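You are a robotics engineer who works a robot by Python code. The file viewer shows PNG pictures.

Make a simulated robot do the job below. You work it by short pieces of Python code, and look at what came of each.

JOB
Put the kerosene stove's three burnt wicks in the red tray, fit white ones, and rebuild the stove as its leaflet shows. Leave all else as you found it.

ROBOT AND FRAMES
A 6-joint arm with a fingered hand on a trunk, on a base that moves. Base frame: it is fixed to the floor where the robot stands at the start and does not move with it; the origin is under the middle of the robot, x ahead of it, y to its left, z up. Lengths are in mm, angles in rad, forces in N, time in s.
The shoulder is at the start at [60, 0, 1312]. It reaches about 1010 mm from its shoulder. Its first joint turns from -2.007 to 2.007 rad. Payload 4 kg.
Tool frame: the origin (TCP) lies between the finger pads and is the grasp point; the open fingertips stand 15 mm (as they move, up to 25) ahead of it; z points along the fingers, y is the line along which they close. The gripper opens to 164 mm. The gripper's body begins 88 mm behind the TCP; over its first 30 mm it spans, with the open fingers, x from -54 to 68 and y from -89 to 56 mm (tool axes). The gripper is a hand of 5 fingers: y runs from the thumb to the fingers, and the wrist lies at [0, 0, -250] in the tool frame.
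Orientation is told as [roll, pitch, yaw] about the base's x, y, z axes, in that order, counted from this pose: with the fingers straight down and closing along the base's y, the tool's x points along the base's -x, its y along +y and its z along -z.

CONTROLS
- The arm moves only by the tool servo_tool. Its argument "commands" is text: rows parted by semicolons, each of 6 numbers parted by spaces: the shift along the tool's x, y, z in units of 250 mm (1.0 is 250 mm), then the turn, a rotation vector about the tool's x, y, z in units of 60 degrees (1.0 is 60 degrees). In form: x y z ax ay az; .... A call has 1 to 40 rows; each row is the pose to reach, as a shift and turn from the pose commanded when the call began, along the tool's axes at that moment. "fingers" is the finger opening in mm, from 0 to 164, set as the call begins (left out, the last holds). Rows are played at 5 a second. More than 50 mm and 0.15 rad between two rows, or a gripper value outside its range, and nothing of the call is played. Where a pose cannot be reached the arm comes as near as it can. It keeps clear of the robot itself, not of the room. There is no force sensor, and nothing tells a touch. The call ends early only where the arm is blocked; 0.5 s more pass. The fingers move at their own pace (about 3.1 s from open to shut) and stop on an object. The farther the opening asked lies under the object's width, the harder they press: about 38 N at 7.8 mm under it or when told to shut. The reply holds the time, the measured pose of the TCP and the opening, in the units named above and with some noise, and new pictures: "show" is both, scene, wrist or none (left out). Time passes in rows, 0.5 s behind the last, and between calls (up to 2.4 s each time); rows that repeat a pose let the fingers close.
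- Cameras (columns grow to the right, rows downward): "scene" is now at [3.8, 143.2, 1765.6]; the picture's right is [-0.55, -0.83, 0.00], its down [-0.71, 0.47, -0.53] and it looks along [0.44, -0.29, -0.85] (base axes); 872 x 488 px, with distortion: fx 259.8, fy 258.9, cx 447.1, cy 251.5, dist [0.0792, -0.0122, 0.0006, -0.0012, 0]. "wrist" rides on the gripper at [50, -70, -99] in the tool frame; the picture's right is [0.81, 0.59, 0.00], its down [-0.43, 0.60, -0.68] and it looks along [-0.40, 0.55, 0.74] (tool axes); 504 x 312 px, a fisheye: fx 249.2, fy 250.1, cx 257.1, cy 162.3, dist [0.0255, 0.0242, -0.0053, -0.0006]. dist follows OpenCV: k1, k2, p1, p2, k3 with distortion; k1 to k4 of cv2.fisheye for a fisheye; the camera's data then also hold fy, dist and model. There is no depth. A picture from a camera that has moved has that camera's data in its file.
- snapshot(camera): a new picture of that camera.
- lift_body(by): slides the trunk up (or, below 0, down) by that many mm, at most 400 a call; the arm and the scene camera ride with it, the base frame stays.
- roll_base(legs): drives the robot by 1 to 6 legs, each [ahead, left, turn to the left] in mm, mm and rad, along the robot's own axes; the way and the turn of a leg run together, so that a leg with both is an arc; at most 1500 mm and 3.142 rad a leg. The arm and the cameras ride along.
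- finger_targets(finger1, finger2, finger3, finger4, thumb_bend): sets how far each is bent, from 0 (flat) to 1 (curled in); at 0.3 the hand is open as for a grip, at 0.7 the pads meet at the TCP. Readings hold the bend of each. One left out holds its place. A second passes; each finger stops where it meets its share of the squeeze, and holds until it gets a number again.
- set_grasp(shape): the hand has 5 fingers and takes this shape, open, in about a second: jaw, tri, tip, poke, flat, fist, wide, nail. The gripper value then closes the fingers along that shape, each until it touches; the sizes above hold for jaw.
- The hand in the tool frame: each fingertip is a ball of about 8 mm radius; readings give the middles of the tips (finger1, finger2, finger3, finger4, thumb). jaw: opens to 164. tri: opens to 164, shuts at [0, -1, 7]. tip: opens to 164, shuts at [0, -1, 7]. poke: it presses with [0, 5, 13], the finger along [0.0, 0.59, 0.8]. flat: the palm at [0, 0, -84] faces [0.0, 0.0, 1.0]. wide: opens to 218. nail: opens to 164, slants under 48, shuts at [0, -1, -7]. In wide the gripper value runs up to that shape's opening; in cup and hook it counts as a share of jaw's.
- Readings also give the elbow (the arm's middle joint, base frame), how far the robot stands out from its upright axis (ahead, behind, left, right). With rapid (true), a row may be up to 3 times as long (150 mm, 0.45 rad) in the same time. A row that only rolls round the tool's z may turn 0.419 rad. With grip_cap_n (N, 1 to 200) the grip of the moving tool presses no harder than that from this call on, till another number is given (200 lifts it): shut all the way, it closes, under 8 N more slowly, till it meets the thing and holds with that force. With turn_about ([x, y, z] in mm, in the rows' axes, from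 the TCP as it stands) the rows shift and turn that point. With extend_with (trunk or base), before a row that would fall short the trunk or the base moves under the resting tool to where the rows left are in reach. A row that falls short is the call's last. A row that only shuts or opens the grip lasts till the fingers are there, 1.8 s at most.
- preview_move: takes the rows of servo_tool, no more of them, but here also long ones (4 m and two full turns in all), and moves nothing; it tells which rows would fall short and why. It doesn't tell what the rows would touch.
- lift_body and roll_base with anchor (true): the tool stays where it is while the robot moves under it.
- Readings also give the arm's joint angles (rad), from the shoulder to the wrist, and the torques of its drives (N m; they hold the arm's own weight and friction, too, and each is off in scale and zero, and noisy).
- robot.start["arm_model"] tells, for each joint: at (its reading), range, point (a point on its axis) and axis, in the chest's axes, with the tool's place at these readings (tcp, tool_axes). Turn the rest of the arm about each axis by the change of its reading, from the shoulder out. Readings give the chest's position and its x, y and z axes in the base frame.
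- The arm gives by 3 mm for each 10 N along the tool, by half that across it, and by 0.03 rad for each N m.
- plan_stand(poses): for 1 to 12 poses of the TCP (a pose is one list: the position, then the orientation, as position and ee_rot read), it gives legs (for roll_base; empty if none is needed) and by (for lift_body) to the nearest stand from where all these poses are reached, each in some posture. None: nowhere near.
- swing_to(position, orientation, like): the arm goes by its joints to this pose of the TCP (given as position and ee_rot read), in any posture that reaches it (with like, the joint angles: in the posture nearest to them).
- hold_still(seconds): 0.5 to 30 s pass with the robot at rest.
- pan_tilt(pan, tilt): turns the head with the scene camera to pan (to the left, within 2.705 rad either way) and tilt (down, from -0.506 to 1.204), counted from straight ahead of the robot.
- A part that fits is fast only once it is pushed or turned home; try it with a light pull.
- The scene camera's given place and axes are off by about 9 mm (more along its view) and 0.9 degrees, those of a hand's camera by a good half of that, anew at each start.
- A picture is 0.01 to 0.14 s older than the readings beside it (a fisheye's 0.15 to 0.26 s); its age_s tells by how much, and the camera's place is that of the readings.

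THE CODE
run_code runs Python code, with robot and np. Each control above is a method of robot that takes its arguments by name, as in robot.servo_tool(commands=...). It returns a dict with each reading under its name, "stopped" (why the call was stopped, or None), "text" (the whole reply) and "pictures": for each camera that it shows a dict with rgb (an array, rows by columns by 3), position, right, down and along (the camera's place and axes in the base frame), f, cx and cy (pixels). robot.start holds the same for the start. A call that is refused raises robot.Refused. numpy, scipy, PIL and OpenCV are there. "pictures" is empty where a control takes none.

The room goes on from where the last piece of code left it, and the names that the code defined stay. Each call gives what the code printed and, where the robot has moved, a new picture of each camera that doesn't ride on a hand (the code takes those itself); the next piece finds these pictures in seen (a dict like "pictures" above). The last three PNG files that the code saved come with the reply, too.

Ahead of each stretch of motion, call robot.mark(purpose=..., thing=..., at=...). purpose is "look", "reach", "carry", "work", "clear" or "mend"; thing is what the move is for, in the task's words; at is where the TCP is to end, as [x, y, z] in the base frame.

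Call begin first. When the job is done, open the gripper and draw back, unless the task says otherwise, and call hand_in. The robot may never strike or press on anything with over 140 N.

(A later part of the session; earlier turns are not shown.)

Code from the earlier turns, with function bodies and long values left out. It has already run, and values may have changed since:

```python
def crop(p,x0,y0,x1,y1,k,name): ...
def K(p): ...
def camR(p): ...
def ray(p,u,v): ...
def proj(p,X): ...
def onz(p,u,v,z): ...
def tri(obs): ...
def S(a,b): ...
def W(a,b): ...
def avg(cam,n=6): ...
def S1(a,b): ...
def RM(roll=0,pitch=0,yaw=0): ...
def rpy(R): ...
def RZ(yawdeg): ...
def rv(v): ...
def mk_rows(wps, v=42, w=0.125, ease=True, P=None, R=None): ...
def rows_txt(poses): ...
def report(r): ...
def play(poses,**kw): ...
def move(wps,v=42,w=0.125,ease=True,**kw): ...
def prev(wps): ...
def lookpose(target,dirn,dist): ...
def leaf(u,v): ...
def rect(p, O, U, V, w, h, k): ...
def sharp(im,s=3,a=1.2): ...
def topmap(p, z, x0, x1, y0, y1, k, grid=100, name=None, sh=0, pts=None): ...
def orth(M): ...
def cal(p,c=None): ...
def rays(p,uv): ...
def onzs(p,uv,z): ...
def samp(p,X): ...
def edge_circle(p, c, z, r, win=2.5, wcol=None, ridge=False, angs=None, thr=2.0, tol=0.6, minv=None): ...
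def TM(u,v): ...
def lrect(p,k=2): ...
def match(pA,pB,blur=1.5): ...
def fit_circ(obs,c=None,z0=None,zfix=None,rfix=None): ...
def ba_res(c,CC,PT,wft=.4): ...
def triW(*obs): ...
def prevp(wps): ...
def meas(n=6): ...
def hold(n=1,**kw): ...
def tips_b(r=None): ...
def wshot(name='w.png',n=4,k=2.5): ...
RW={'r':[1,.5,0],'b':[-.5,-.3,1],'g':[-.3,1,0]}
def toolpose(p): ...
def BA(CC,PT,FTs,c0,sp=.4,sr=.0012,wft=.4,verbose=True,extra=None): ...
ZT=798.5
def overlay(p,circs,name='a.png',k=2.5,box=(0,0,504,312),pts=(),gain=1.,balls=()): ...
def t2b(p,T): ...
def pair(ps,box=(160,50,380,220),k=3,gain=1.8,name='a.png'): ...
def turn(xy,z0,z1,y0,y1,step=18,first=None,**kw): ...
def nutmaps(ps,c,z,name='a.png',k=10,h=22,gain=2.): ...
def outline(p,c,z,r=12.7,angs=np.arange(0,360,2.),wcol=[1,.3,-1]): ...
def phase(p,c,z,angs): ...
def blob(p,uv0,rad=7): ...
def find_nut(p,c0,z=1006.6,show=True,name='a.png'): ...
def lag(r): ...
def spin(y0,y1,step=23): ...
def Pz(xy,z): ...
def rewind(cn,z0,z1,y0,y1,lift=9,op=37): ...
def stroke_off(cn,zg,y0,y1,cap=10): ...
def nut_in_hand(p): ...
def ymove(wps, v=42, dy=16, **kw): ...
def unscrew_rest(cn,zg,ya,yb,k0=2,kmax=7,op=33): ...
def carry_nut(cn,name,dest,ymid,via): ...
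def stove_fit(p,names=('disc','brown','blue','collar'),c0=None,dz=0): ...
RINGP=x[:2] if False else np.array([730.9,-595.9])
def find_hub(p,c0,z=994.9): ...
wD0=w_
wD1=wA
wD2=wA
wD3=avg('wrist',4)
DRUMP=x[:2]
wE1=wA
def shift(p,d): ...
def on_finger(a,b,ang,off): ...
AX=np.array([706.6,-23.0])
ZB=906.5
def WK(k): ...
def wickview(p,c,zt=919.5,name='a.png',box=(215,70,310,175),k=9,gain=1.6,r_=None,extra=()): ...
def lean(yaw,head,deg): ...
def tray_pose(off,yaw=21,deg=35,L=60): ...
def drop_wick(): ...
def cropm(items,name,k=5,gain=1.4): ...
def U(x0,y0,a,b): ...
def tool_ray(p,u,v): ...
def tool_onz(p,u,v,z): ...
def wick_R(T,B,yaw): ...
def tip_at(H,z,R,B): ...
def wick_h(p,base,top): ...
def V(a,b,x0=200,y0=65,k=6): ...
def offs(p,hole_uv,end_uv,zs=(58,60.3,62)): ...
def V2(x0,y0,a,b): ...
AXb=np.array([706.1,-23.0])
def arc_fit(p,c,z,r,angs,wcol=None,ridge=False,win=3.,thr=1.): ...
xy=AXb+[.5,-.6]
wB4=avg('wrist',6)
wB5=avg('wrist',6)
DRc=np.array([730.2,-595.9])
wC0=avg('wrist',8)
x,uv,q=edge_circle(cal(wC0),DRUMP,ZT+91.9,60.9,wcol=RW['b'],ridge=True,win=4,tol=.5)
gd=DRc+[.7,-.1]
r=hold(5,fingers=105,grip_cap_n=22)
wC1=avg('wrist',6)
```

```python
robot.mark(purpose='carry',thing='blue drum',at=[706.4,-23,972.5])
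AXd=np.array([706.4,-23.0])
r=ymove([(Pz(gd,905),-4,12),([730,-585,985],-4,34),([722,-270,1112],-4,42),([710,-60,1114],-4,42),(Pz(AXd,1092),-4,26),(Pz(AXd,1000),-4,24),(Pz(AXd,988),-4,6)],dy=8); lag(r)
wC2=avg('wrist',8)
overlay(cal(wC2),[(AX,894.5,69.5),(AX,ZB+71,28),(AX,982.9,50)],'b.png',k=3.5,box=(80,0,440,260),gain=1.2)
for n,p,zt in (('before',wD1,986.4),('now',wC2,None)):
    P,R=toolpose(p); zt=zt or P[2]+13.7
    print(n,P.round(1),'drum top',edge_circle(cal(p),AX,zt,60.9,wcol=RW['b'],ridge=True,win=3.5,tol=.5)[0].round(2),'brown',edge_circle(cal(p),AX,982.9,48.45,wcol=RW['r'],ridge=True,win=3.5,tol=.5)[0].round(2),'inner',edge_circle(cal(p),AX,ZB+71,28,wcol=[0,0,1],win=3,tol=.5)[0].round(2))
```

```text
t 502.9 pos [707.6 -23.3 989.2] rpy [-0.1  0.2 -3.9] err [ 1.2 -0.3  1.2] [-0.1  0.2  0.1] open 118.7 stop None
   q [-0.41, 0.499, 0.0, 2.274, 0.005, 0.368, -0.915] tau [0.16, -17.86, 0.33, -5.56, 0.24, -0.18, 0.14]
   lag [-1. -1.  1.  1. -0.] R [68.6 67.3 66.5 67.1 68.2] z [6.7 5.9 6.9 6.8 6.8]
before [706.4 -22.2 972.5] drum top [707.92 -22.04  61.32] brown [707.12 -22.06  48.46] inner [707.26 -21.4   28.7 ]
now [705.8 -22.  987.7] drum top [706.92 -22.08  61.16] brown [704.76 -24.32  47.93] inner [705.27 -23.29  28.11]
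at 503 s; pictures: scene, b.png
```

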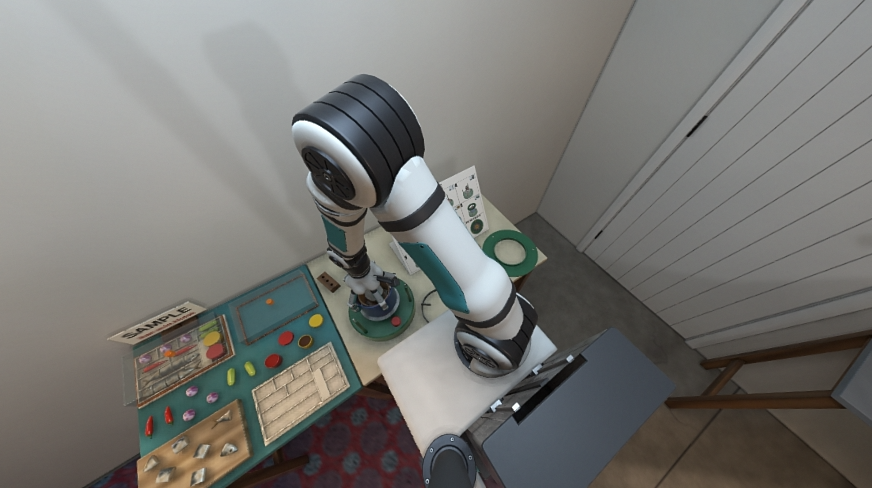

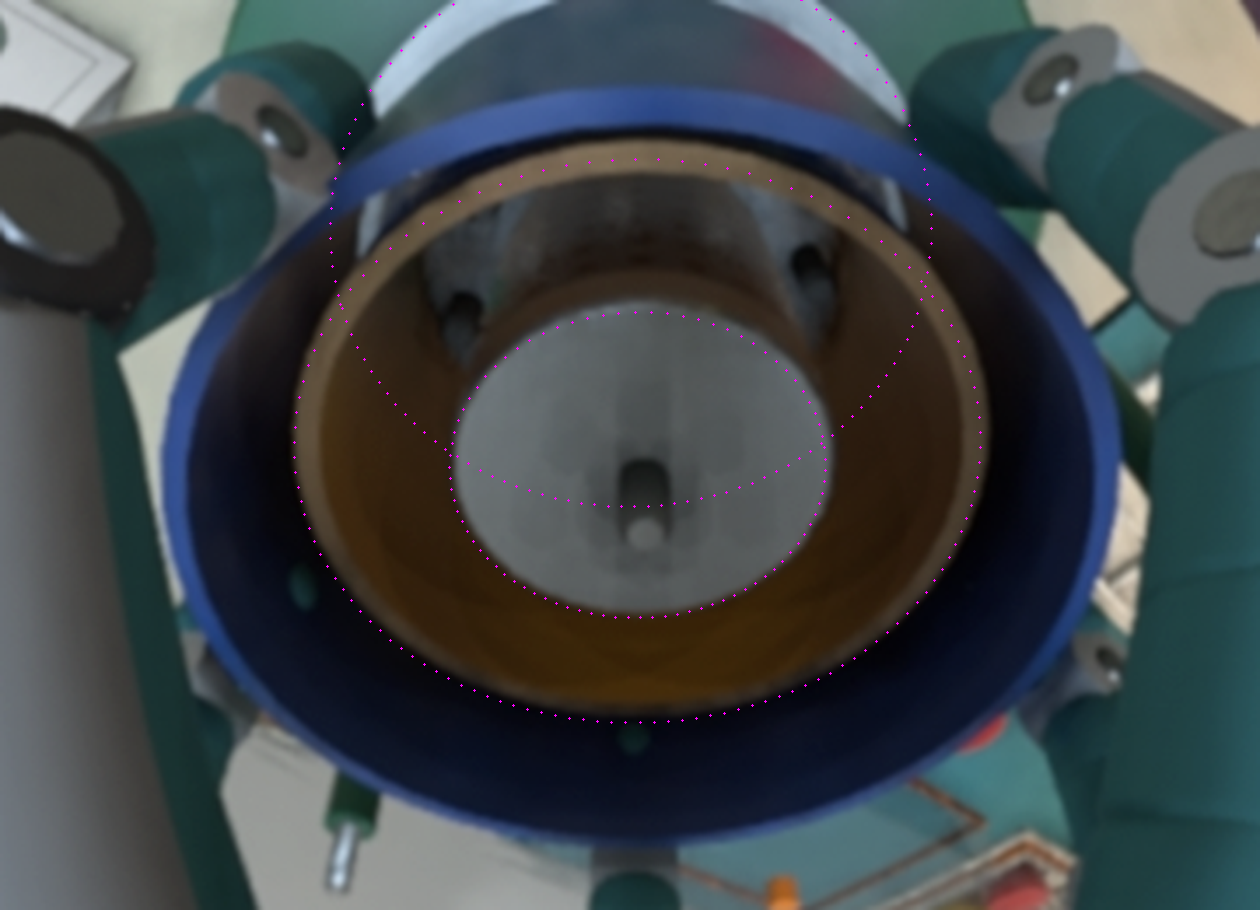

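```python
xy=AXd+[-.2,-.4]
r=play([(Pz(xy,z),RZ(-4)) for z in [985,981.5,978.5,976,974.5]]); lag(r)
if r['position'][2]<977.2:
    robot.mark(purpose='work',thing='blue drum',at=[706.2,-23.4,972.5])
    r=play([(Pz(xy,z),RZ(-4)) for z in [972.5,970.5,969.3]]); lag(r)
wC3=avg('wrist',6)
pair([wD1,wC3],box=(80,0,440,280),k=1.95,name='a.png',gain=1.2)
P,R=toolpose(wC3); print(P.round(1),'drum top',edge_circle(cal(wC3),AX,986.4,60.9,wcol=RW['b'],ridge=True,win=3.5,tol=.5)[0].round(2),'brown',edge_circle(cal(wC3),AX,982.9,48.45,wcol=RW['r'],ridge=True,win=3.5,tol=.5)[0].round(2),'inner',edge_circle(cal(wC3),AX,ZB+71,28,wcol=[0,0,1],win=3,tol=.5)[0].round(2))
```

```text
t 504.1 pos [707.9 -23.5 974.7] rpy [ 0.   0.1 -3.9] err [ 1.7 -0.1  0.2] [0.  0.1 0.1] open 118.7 stop None
   q [-0.408, 0.536, 0.0, 2.269, 0.009, 0.337, -0.92] tau [1.05, -17.48, 0.03, -4.68, 0.1, -0.04, 0.1]
   lag [-1. -1.  1.  1. -0.] R [68.6 67.3 66.5 67.1 68.2] z [6.7 5.9 6.9 6.8 6.8]
t 504.8 pos [708.  -23.1 972.6] rpy [ 0.2  0.1 -3.8] err [1.8 0.3 3.3] [0.2 0.  0.2] open 118.6 stop None
   q [-0.41, 0.545, 0.0, 2.267, 0.009, 0.328, -0.918] tau [1.55, -13.59, 0.15, -2.69, -0.15, -0.19, 0.1]
   lag [-1. -1.  1.  1. -0.] R [68.6 67.3 66.5 65.3 68.2] z [6.7 5.9 6.9 7.  6.8]
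[706.2 -23.  972.8] drum top [707.43 -22.7   61.56] brown [707.03 -22.8   48.68] inner [707.24 -21.96  28.77]
at 505 s; pictures: scene, a.png
```

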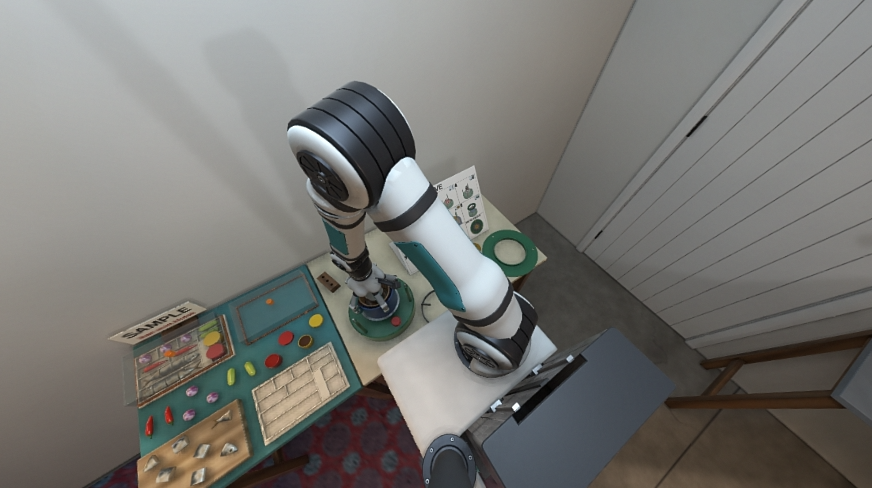

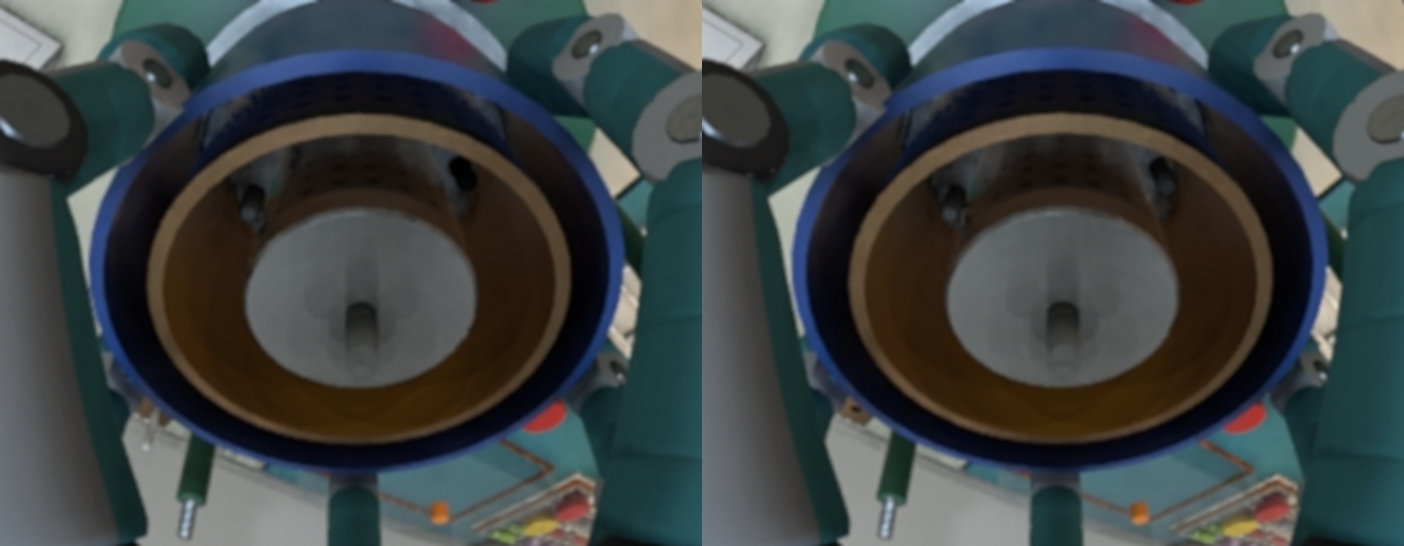

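```python
robot.mark(purpose='clear',thing='blue drum',at=[706.2,-23.4,1028])
r=play([(Pz(xy,z),RZ(-4)) for z in [971.5,972.5,972.5,975,984,1002,1027]],fingers=142)
wC4=avg('wrist',6); stove_fit(wC4,('brown','blue')); print(edge_circle(cal(wC4),AX,ZB+71,28,wcol=[0,0,1],win=3,tol=.5)[0])
robot.mark(purpose='reach',thing='brass cap',at=[810.3,-460,818.3])
CPc=np.array([810.5,-460.])
r=ymove([([708,-60,1050],-5,34),([720,-255,1040],-8,44),([795,-438,925],-10,42),(Pz(CPc,880),-10,30),(Pz(CPc,852),-10,18),(Pz(CPc,845),-10,5)],dy=8,fingers=30); lag(r)
wK0=avg('wrist',8)
overlay(cal(wK0),[(CPc,ZT+3.4,31),(CPc,ZT+17.5,9),(CPc,ZT+17.5,4.2)],'a.png',k=6,box=(170,30,350,190),gain=1.3)
```

```text
t 506.7 pos [ 706.8  -23.2 1027.7] rpy [ 0.1  0.1 -3.8] err [0.6 0.2 0.7] [0.1 0.1 0.2] open 141.0 stop None
   q [-0.408, 0.391, 0.0, 2.292, 0.003, 0.459, -0.915] tau [-0.02, -14.91, 0.0, -5.98, 0.11, 0.05, 0.09]
brown [706.74 -21.62  48.39] (89, 0.12)
blue [706.9  -21.81  60.96] (75, 0.16)
[707.1  -20.85  28.31]
t 510.9 pos [ 811.6 -461.   845.6] rpy [  0.    0.1 -10.3] err [ 1.1 -1.   0.6] [ 0.   0.1 -0.3] open 29.4 stop None
   q [0.665, 0.998, 0.0, 1.836, -0.003, 0.309, -1.869] tau [0.11, -23.18, 0.33, -3.91, 0.03, -0.07, 0.13]
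   lag [-1. -1.  1. -2.  0.] R [22.2 23.1 22.8 23.5 23.7] z [6.7 7.3 5.6 7.2 6.5]
at 511 s; pictures: scene, a.png
```

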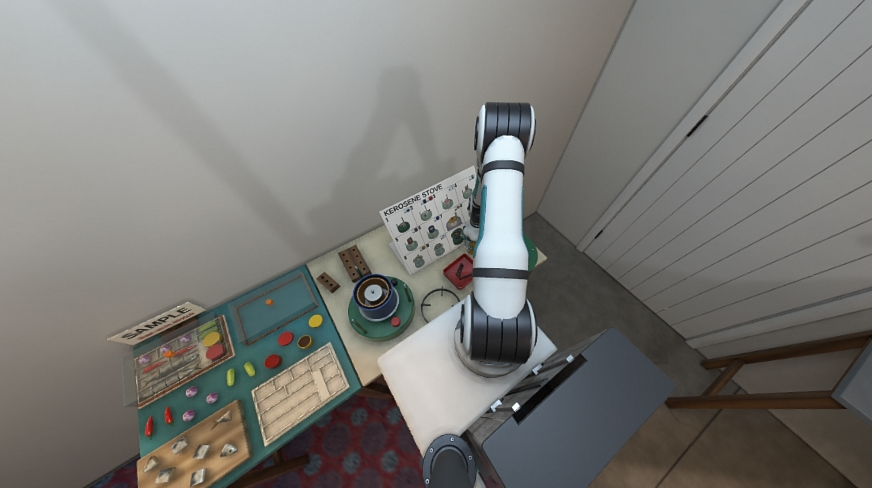

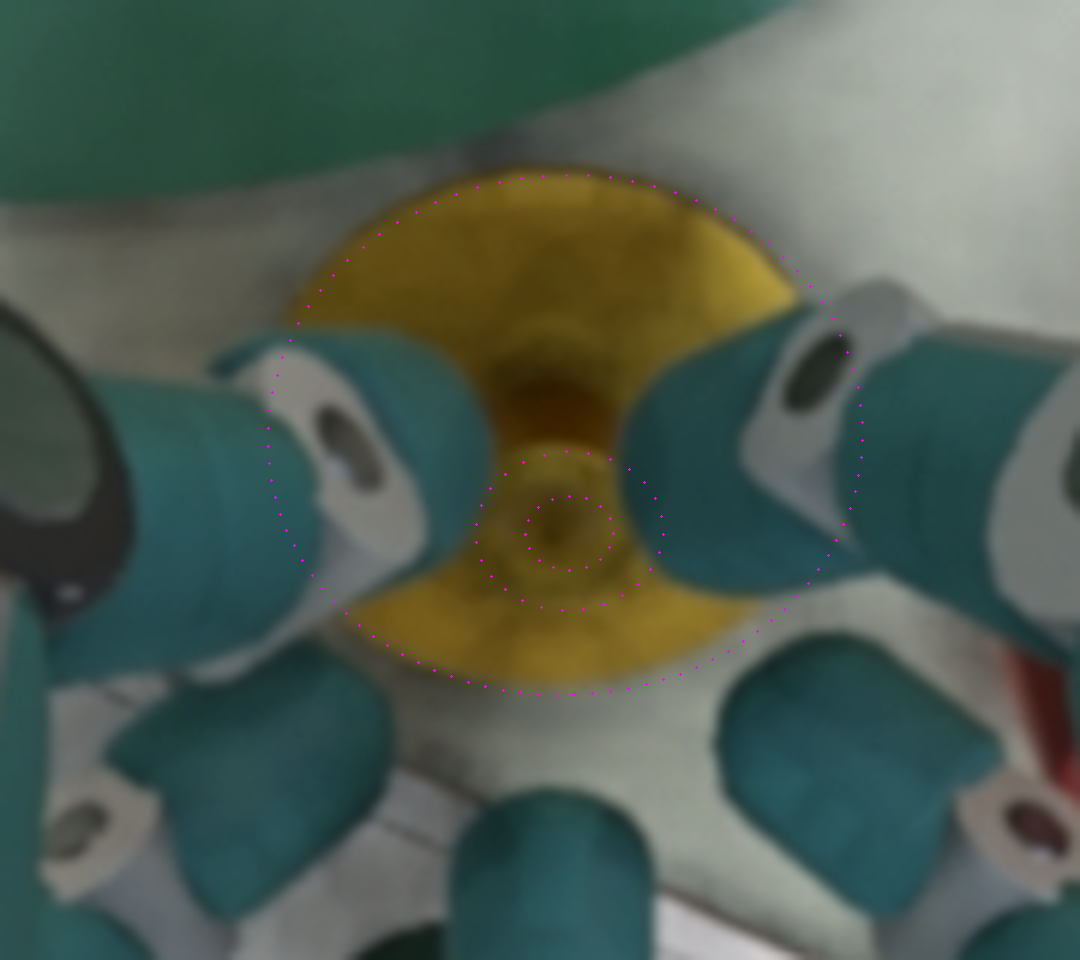

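```python
x,uv,q=edge_circle(cal(wK0),CPc,ZT+3.4,31,wcol=[.5,.5,-1],win=4,tol=.5); P,R=toolpose(wK0); print(x,q,P,x[:2]-P[:2])
```

```text
[ 811.18 -462.01   30.46] (60, 0.16) [ 811.26 -459.97  844.44] [-0.08 -2.04]
at 511 s; pictures: none, as the robot has not moved
```

```python
gk=CPc+[.3,-1.1]
r=ymove([(Pz(gk,826),-10,10),(Pz(gk,820),-10,4),(Pz(gk,818.5),-10,2)],ease=False); lag(r)
wK1=avg('wrist',6)
overlay(cal(wK1),[(gk,ZT+3.4,31),(gk,ZT+17.5,9),(gk,ZT+17.5,4.2)],'a.png',k=6,box=(170,50,350,210),gain=1.3)
x,uv,q=edge_circle(cal(wK1),gk,ZT+3.4,31,wcol=[.5,.5,-1],win=4,tol=.5); P,R=toolpose(wK1); print(x,q,P,x[:2]-P[:2])
```

```text
t 512.2 pos [ 809.5 -462.6  819.1] rpy [  0.    0.1 -10.3] err [-1.3 -1.5  0.6] [ 0.   0.1 -0.3] open 29.4 stop None
   q [0.667, 1.066, 0.0, 1.798, -0.003, 0.279, -1.873] tau [0.04, -23.55, -0.05, -4.41, 0.04, -0.05, 0.17]
   lag [-1. -1.  1. -2.  0.] R [22.2 23.1 22.8 23.5 23.7] z [6.7 7.3 5.6 7.2 6.5]
[ 810.47 -463.64   30.2 ] (30, 0.18) [ 810.14 -459.94  817.74] [ 0.33 -3.69]
at 512 s; pictures: scene, a.png
```

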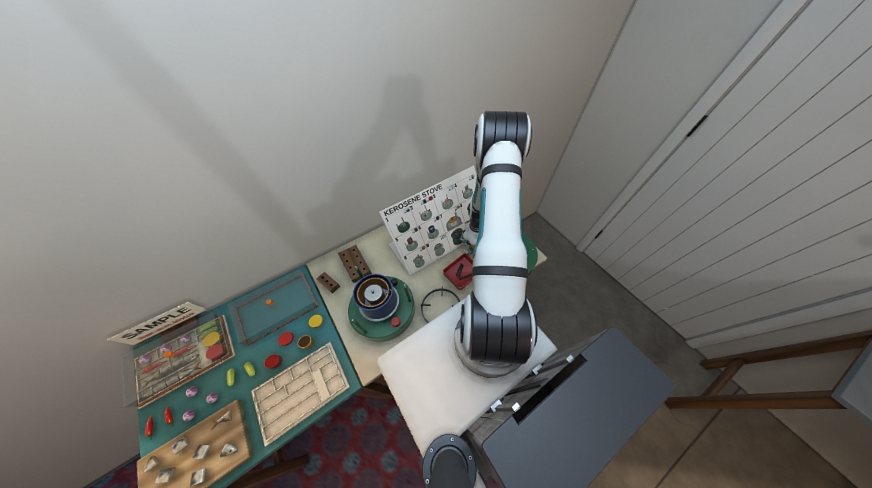

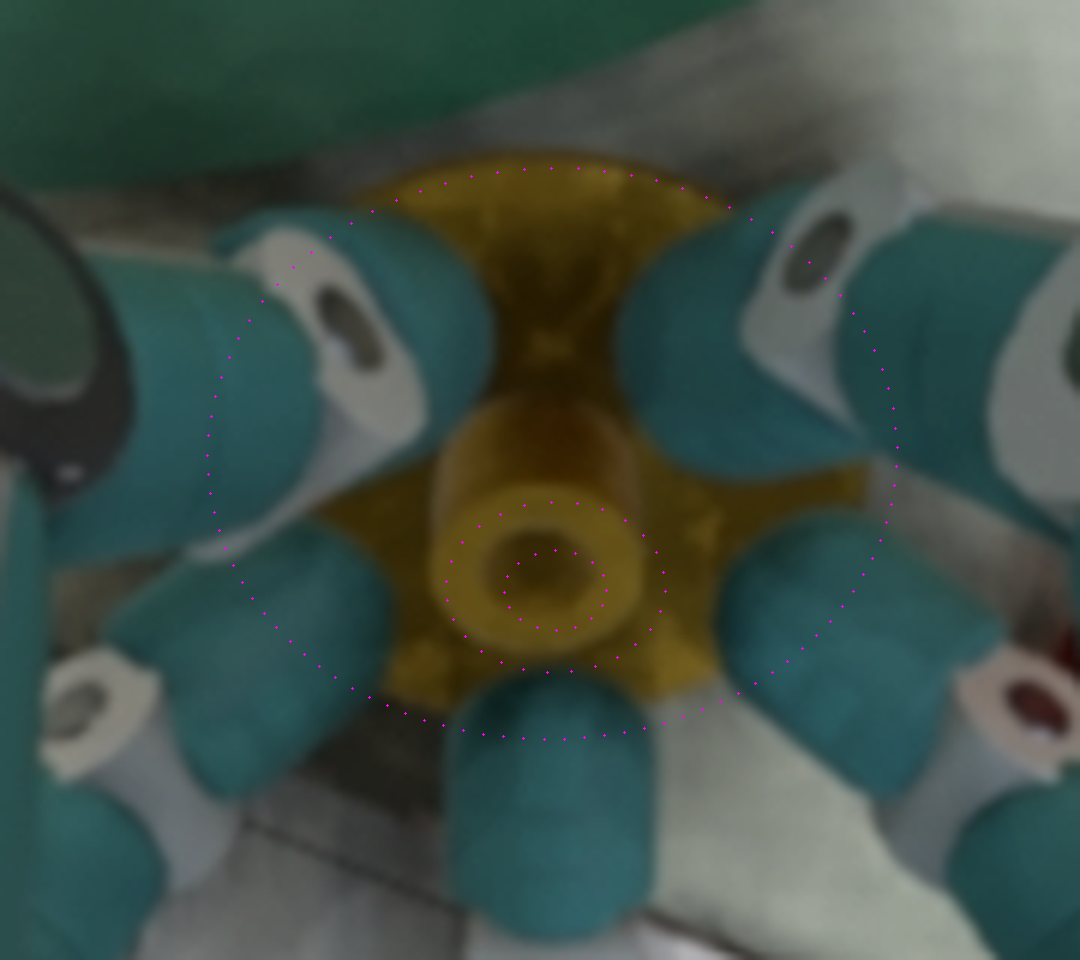

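```python
gk=gk+[.1,-1.7]
r=play([(Pz(gk,818.4),RZ(-10))]*5,fingers=6,grip_cap_n=15); lag(r)
wK2=avg('wrist',6)
robot.mark(purpose='carry',thing='brass cap',at=[706.5,-22.8,997.5])
r=play([(Pz(gk,z),RZ(-10)) for z in [820,824,831,841,852]]); lag(r)
wK3=avg('wrist',8)
pair([wK2,wK3],box=(190,60,340,200),k=4.6,name='a.png',gain=1.5)
print([ (n,toolpose(globals()[n])[0].round(1)) for n in ['wa','wb','wc','wd','we','wf','wg','wh','wi','wj','wk','wl','wm','wn','wo','wp','wq','wr','wA','wB','wC','wR0','wR1','wR2','wR3','wR4']])
```

```text
t 513.6 pos [ 810.5 -462.1  819.5] rpy [  0.    0.2 -10.3] err [-0.4  0.7  1.1] [ 0.   0.2 -0.3] open 13.0 stop None
   q [0.668, 1.066, 0.0, 1.794, -0.003, 0.281, -1.874] tau [0.08, -23.47, 0.02, -3.95, 0.12, -0.05, 0.1]
   lag [ 4. -3.  0. -1. -1.] R [13.2 14.5 13.5 13.3 12.7] z [7.1 6.3 5.9 6.1 6.1]
t 515.1 pos [ 811.2 -462.4  853.2] rpy [  0.    0.2 -10.3] err [0.3 0.4 1.2] [ 0.   0.2 -0.3] open 9.4 stop None
   q [0.67, 0.979, 0.0, 1.847, -0.003, 0.316, -1.874] tau [0.11, -23.39, 0.21, -4.97, 0.14, 0.04, 0.13]
   lag [ 3. -8.  1. -8. -1.] R [10.   9.7  9.7 10.  12.3] z [5.  5.  4.9 4.8 6.6]
[('wa', array([ 836.5, -468.1,  974.7])), ('wb', array([ 803. , -271.6,  984.4])), ('wc', array([ 698.5,  -28.6, 1118.5])), ('wd', array([ 700.6,  -20. , 1085.6])), ('we', array([ 704.6,  -21.2, 1015.1])), ('wf', array([ 704.8,  -21.4, 1015.7])), ('wg', array([ 705.8,  -20.9, 1008.5])), ('wh', array([ 706.4,  -21.3, 1050.5])), ('wi', array([ 623.8, -222.8,  836.4])), ('wj', array([ 623. , -222.3,  817.2])), ('wk', array([ 623.4, -222.7,  816.8])), ('wl', array([ 629.2, -229.9,  876.2])), ('wm', array([ 671.2, -120.2, 1028.9])), ('wn', array([ 671.9, -122.6, 1009.4])), ('wo', array([ 672. , -122.8, 1009.1])), ('wp', array([ 670.2, -124.1, 1008.6])),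 ('wq', array([ 671.7, -122. , 1009.6])), ('wr', array([ 678.7, -119.4, 1008.2])), ('wA', array([ 727.6, -392.3,  885.1])), ('wB', array([715.6, -60.3, 922.6])), ('wC', array([672.5,  -3.4, 945.5])), ('wR0', array([ 705.2,  -22.7, 1034.9])), ('wR1', array([ 706.6,  -22.9, 1009. ])), ('wR2', array([ 705.3,  -21.1, 1026.3])), ('wR3', array([ 729.3, -596.5,  818.7])), ('wR4', array([ 727.3, -593.6,  858.1]))]
at 515 s; pictures: scene, a.png
```

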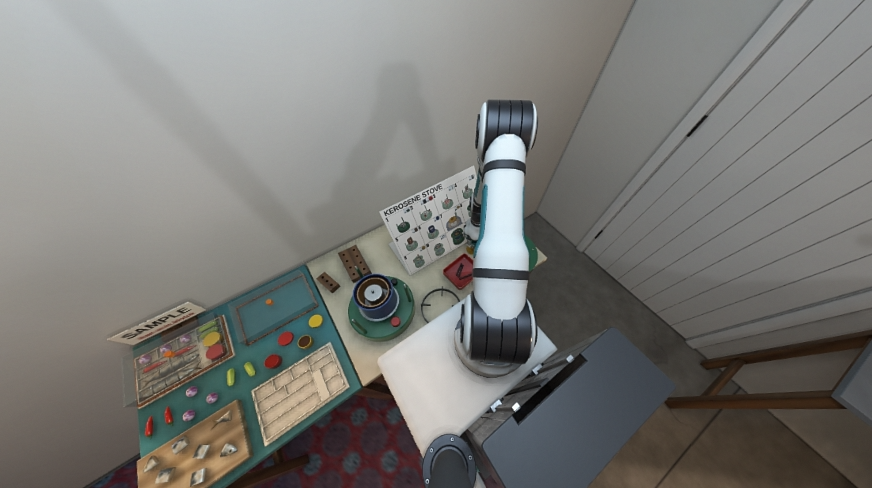

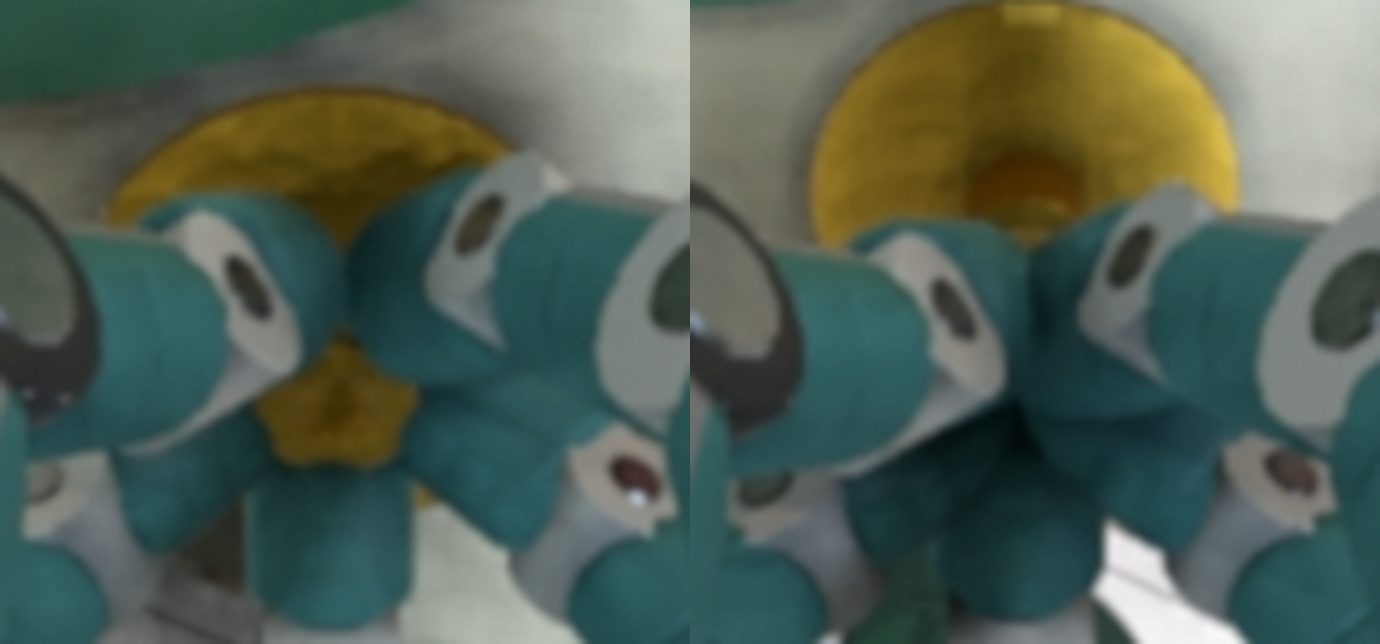

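```python
obsK=[]
for p in (wK0,wK1,wK3):
    x,uv,q=edge_circle(cal(p),gk,ZT+2.5,31,wcol=[.5,.5,-1],win=4,tol=.5); P,R=toolpose(p); g,e=fit_circ([(p,uv)],z0=802,rfix=31); print(x.round(2),q,P.round(1),'r31 fit',g.round(1),(g[:3]-P).round(1)); obsK.append((p,uv))
print(fit_circ(obsK[:2],z0=802)[0])
pair([wK0,wK1,wK3],box=(200,50,330,190),k=3.6,name='a.png',gain=1.5)
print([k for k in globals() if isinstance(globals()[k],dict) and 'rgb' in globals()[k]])
```

```text
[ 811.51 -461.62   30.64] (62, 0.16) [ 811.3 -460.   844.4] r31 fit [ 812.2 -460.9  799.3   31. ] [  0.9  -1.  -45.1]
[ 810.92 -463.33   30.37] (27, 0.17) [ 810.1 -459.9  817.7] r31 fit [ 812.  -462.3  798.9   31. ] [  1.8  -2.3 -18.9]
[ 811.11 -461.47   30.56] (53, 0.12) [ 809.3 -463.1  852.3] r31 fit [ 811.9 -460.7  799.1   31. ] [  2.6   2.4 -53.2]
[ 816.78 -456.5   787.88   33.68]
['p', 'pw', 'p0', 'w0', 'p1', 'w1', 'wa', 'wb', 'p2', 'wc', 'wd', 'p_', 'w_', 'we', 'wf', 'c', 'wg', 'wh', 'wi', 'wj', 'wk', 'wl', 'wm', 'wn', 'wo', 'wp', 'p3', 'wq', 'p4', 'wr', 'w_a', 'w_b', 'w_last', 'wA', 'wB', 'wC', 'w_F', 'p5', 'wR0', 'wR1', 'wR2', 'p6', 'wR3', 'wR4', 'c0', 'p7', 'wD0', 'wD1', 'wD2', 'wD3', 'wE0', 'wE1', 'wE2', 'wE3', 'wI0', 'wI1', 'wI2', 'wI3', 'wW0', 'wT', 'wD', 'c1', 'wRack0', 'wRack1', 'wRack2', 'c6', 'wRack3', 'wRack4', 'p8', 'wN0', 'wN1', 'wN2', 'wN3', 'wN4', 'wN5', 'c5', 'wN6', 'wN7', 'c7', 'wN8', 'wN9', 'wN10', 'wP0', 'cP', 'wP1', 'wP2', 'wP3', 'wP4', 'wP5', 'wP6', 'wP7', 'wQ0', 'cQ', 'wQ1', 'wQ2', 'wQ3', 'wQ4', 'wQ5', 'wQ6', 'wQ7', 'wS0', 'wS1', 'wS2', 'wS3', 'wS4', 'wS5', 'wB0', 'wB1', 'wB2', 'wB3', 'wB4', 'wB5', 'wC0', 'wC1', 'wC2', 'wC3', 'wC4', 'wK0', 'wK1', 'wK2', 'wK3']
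at 515 s; pictures: a.png
```

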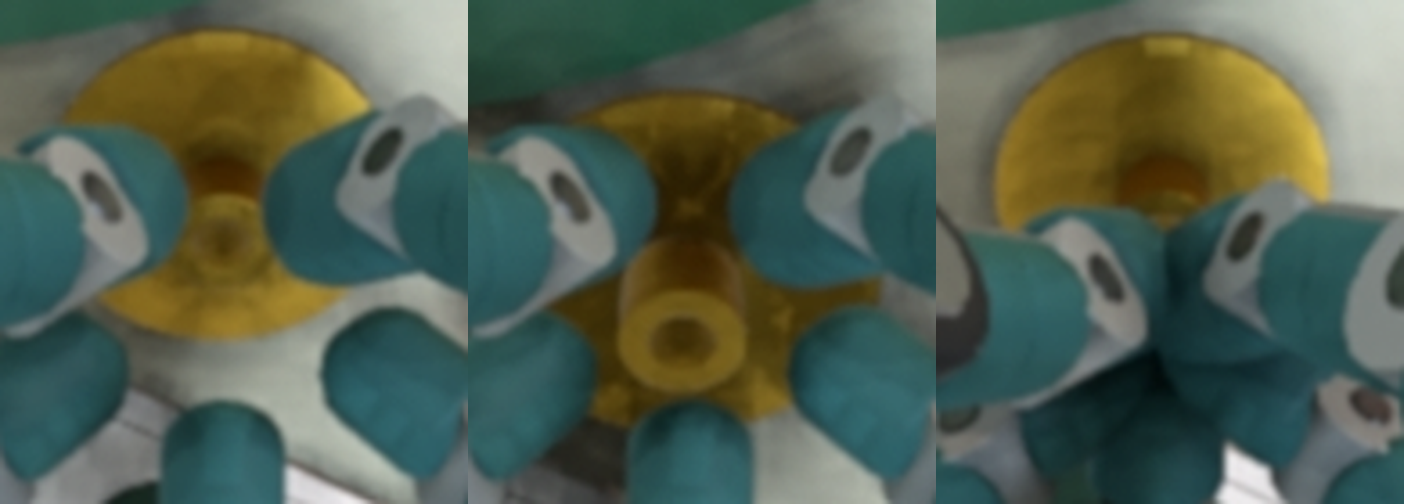

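```python
robot.mark(purpose='mend',thing='brass cap',at=[811,-462,816])
gk=np.array([811.0,-462.2])
r=play([(Pz(gk,z),RZ(-10)) for z in [849,842,833,825,819.5,816.5,815]],fingers=28); lag(r)
wK4=avg('wrist',6)
x,uv,q=edge_circle(cal(wK4),gk,ZT+1.5,31,wcol=[.5,.5,-1],win=4,tol=.5); P,R=toolpose(wK4); g,e=fit_circ([(wK4,uv)],z0=802,rfix=31); print(x.round(2),q,P.round(1),'r31 fit',(g[:3]-P).round(1))
pair([wK1,wK4],box=(190,60,340,200),k=4.6,name='a.png',gain=1.5)
```

```text
t 516.8 pos [ 809.8 -461.4  819.2] rpy [ -0.1   0.2 -10.3] err [-1.2  0.8  4.2] [-0.1  0.2 -0.3] open 27.6 stop None
   q [0.668, 1.07, 0.0, 1.791, -0.005, 0.283, -1.873] tau [-0.07, -19.73, -0.46, -4.02, 0.25, -0.4, 0.07]
   lag [-0.  0.  0.  2.  1.] R [21.4 21.6 21.  21.6 21.8] z [6.8 7.  6.5 5.9 6. ]
[ 811.32 -461.23   31.36] (26, 0.23) [ 808.7 -462.8  818.7] r31 fit [  1.9   0.9 -17.3]
at 517 s; pictures: scene, a.png
```

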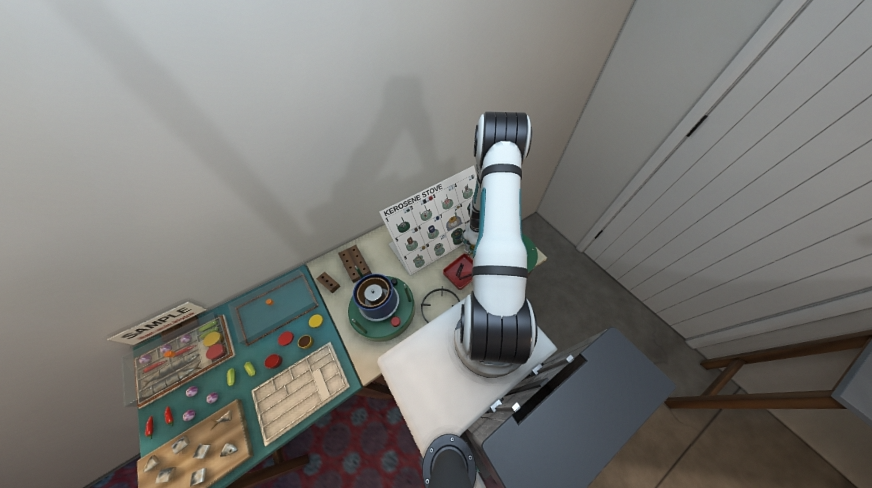

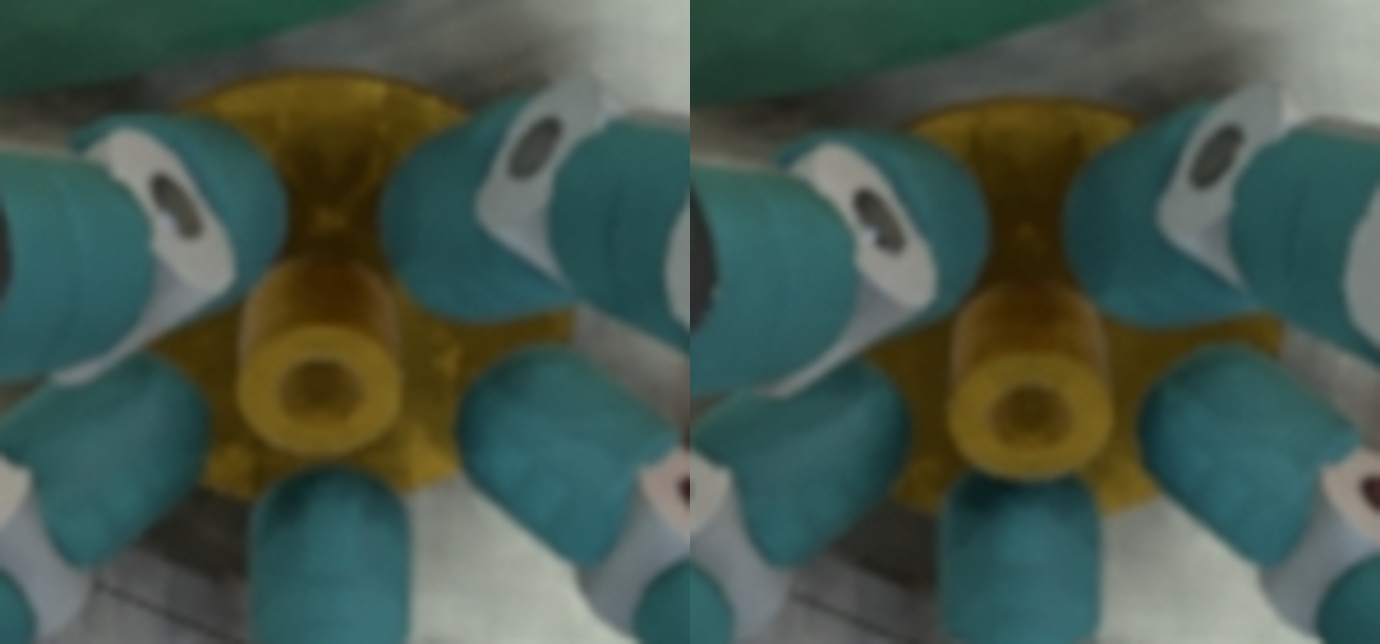

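```python
r=play([(Pz(gk,816.6),RZ(-10))]*5,fingers=6,grip_cap_n=13); lag(r)
wK5=avg('wrist',6)
pair([wK2,wK5],box=(190,60,340,200),k=4.6,name='a.png',gain=1.5)
```

```text
t 518.1 pos [ 809.7 -462.9  818.5] rpy [ -0.1   0.1 -10.3] err [-1.3 -0.7  1.9] [-0.1  0.1 -0.3] open 16.2 stop None
   q [0.668, 1.07, 0.0, 1.792, -0.003, 0.279, -1.873] tau [0.06, -23.66, 0.25, -3.57, 0.05, -0.14, 0.11]
   lag [ 2. -2.  1. -1.  1.] R [13.3 14.1 15.5 14.5 13.6] z [5.7 5.  5.9 4.7 4.2]
at 518 s; pictures: scene, a.png
```

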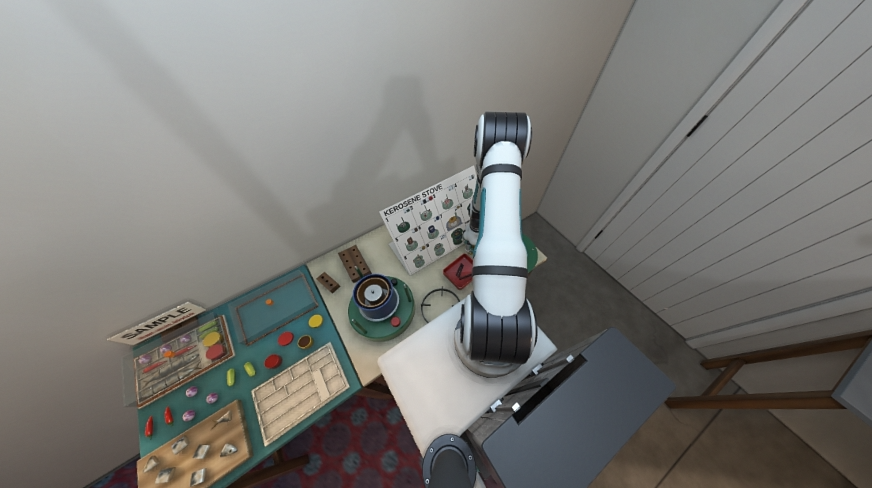

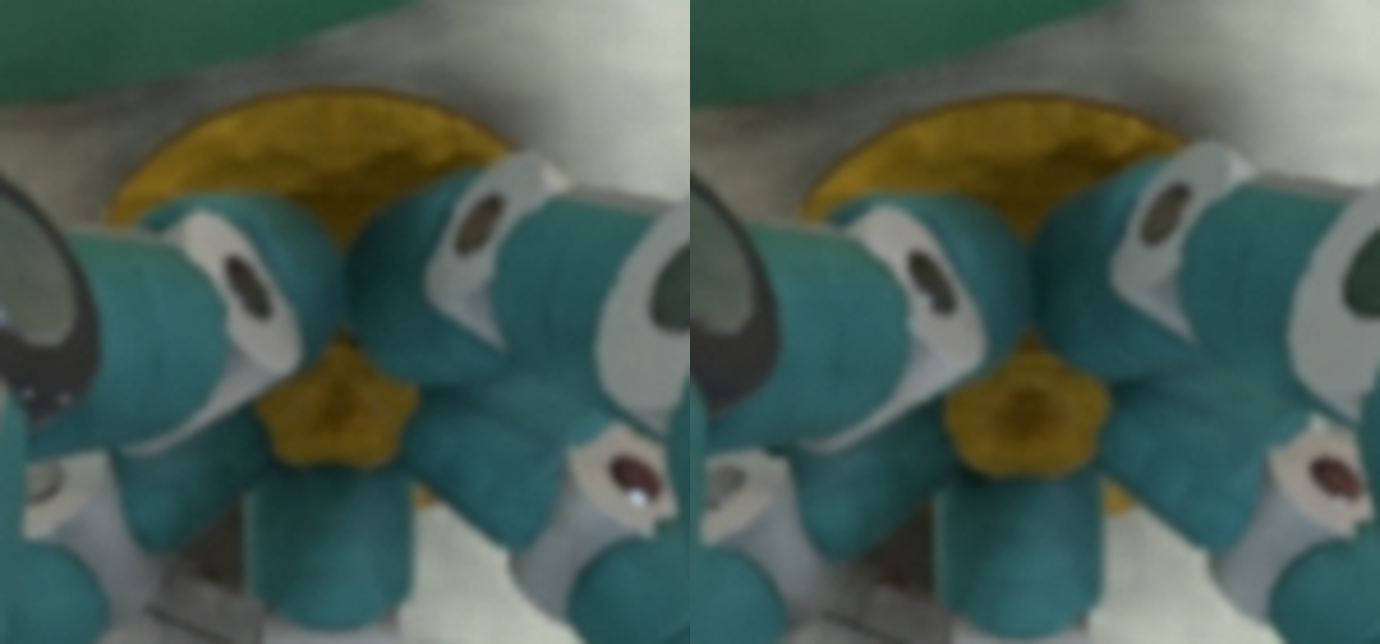

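```python
robot.mark(purpose='carry',thing='brass cap',at=[706.5,-22.8,997.5])
r=play([(Pz(gk,z),RZ(-10)) for z in [817.5,819,821,824,827,829]]); lag(r)
wK6=avg('wrist',6)
pair([wK5,wK6],box=(190,60,340,200),k=4.6,name='a.png',gain=1.5)
```

```text
t 519.6 pos [ 810.4 -461.7  829.7] rpy [  0.    0.2 -10.3] err [-0.6  0.5  0.7] [ 0.   0.2 -0.3] open 16.2 stop None
   q [0.668, 1.038, 0.0, 1.813, -0.003, 0.291, -1.873] tau [0.25, -23.53, 0.29, -3.85, 0.11, 0.02, 0.09]
   lag [-2. -6. -1. -1.  1.] R [14.4 14.9 14.  14.5 13.6] z [6.3 5.  6.5 4.7 4.2]
at 520 s; pictures: scene, a.png
```

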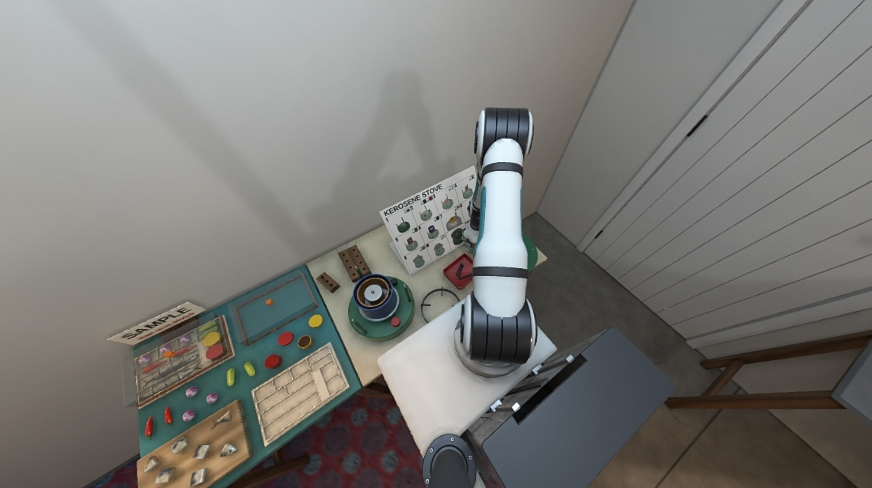

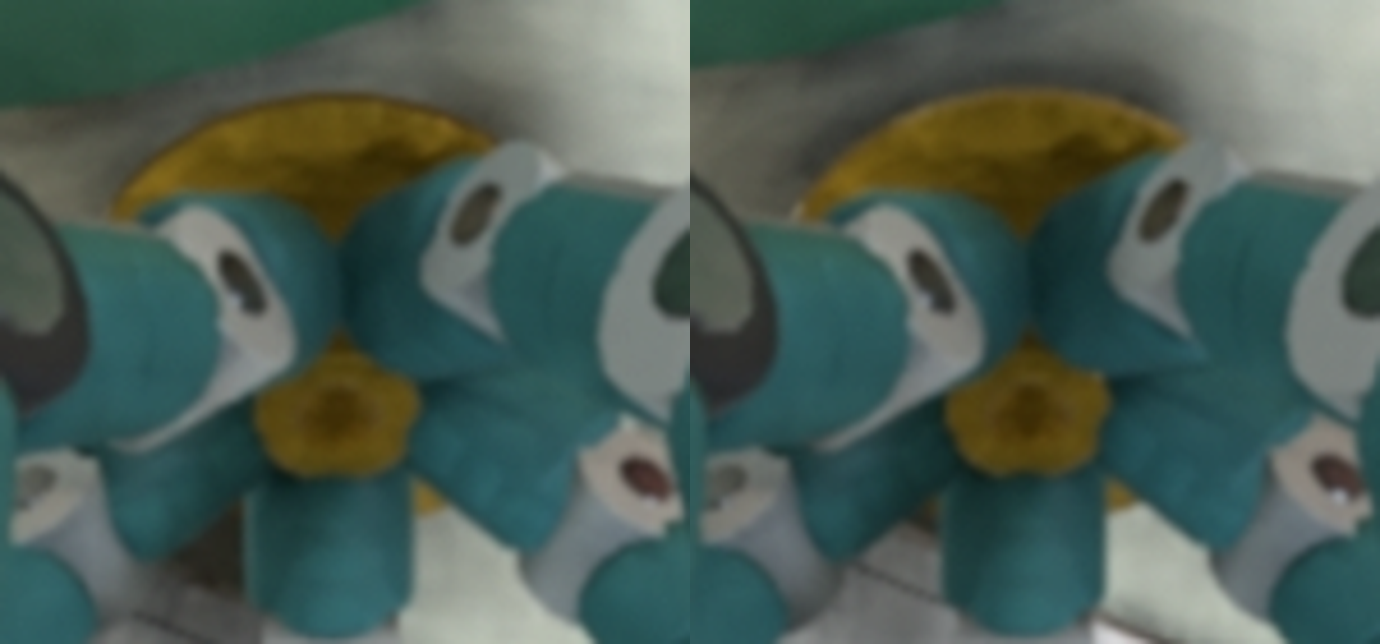

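```python
r=robot.hold_still(seconds=3); lag(r); print(r['opening'])
wK7=avg('wrist',8); wK6b=wK6
pair([wK6,wK7],box=(190,60,340,200),k=4.6,name='a.png',gain=1.5)
def cap_in_hand(p):
    P,R=toolpose(p); q=cal(p); d=P[:2]-q['position'][:2]; a0=np.degrees(np.arctan2(d[1],d[0]))
    x,uv,st=edge_circle(q,P[:2]+[1,0],P[2]-17,31,win=4,wcol=[.5,.5,-1],angs=a0+180+np.arange(-50,51,2),tol=.6)
    g,e=fit_circ([(p,uv)],zfix=P[2]-17,rfix=31); print('rim',(g[:3]-P).round(2),st,'top row',uv[:,1].min().round(2))
for p in (wK5,wK6,wK7): cap_in_hand(p)
```

```text
lag [-2. -6. -1. -1.  1.] R [14.4 14.9 14.  14.5 13.6] z [6.3 5.7 6.5 4.7 4.2]
15.5
rim [  1.7    0.75 -17.  ] (45, 0.08) top row 80.32
rim [  1.03   0.52 -17.  ] (45, 0.09) top row 79.16
rim [  1.08   0.42 -17.  ] (45, 0.08) top row 78.98
at 523 s; pictures: scene, a.png
```

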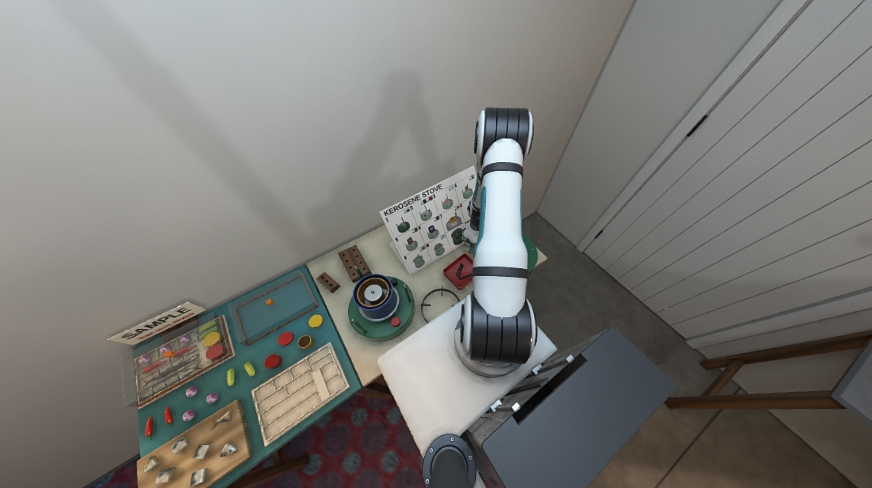

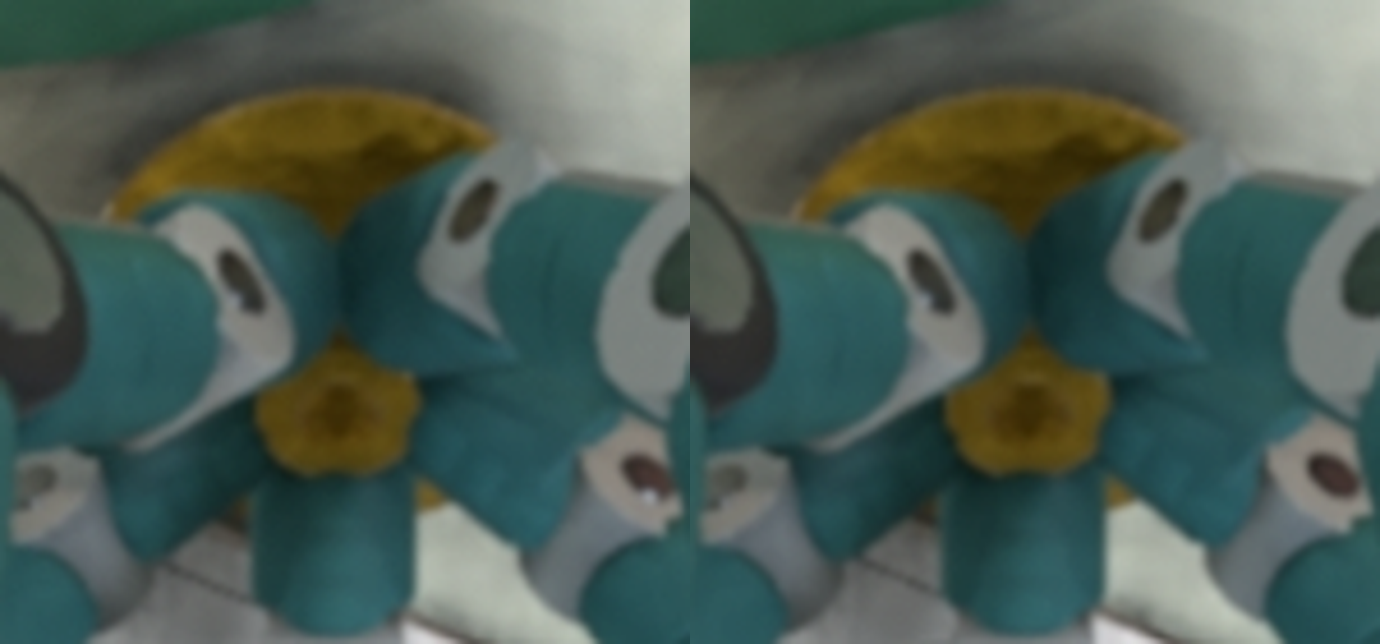

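```python
AXk=np.array([706.3,-22.9])
r=ymove([(Pz(gk,845),-10,9),([806,-452,885],-10,20),([742,-290,1020],-10,30),([714,-130,1062],-10,30),([707,-36,1064],-10,22),(Pz(AXk,1058),-10,7)],dy=8); lag(r)
wK8=avg('wrist',8); cap_in_hand(wK8)
overlay(cal(wK8),[(AX,ZB+71,28),(AX,982.9,50),(AX,992,2.5)],'b.png',k=6,box=(160,0,360,190),gain=1.3)
P,R=toolpose(wK8); print(P); o=stove_fit(wK8,('brown','blue')); print(edge_circle(cal(wK8),AX,ZB+71,28,wcol=[0,0,1],win=3,tol=.5)[::2])
```

```text
t 528.5 pos [ 706.7  -23.8 1059.2] rpy [ -0.1   0.1 -10.3] err [ 0.4 -0.9  1.2] [-0.1  0.1 -0.3] open 16.4 stop None
   q [-0.41, 0.305, 0.0, 2.299, 0.002, 0.539, -0.801] tau [-0.02, -15.21, 0.48, -6.57, 0.15, -0.2, 0.14]
   lag [-5. -8. -1. -1.  1.] R [13.9 14.9 14.  14.6 13.6] z [5.2 6.2 5.9 5.8 4.2]
rim [  1.66   0.07 -17.  ] (41, 0.15) top row 79.56
[ 706.3   -23.77 1058.  ]
brown [707.82 -24.78  48.63] (42, 0.1)
blue [708.13 -25.05  61.29] (21, 0.07)
(array([708.08, -24.1 ,  28.36]), (54, 0.18))
at 529 s; pictures: scene, b.png
```

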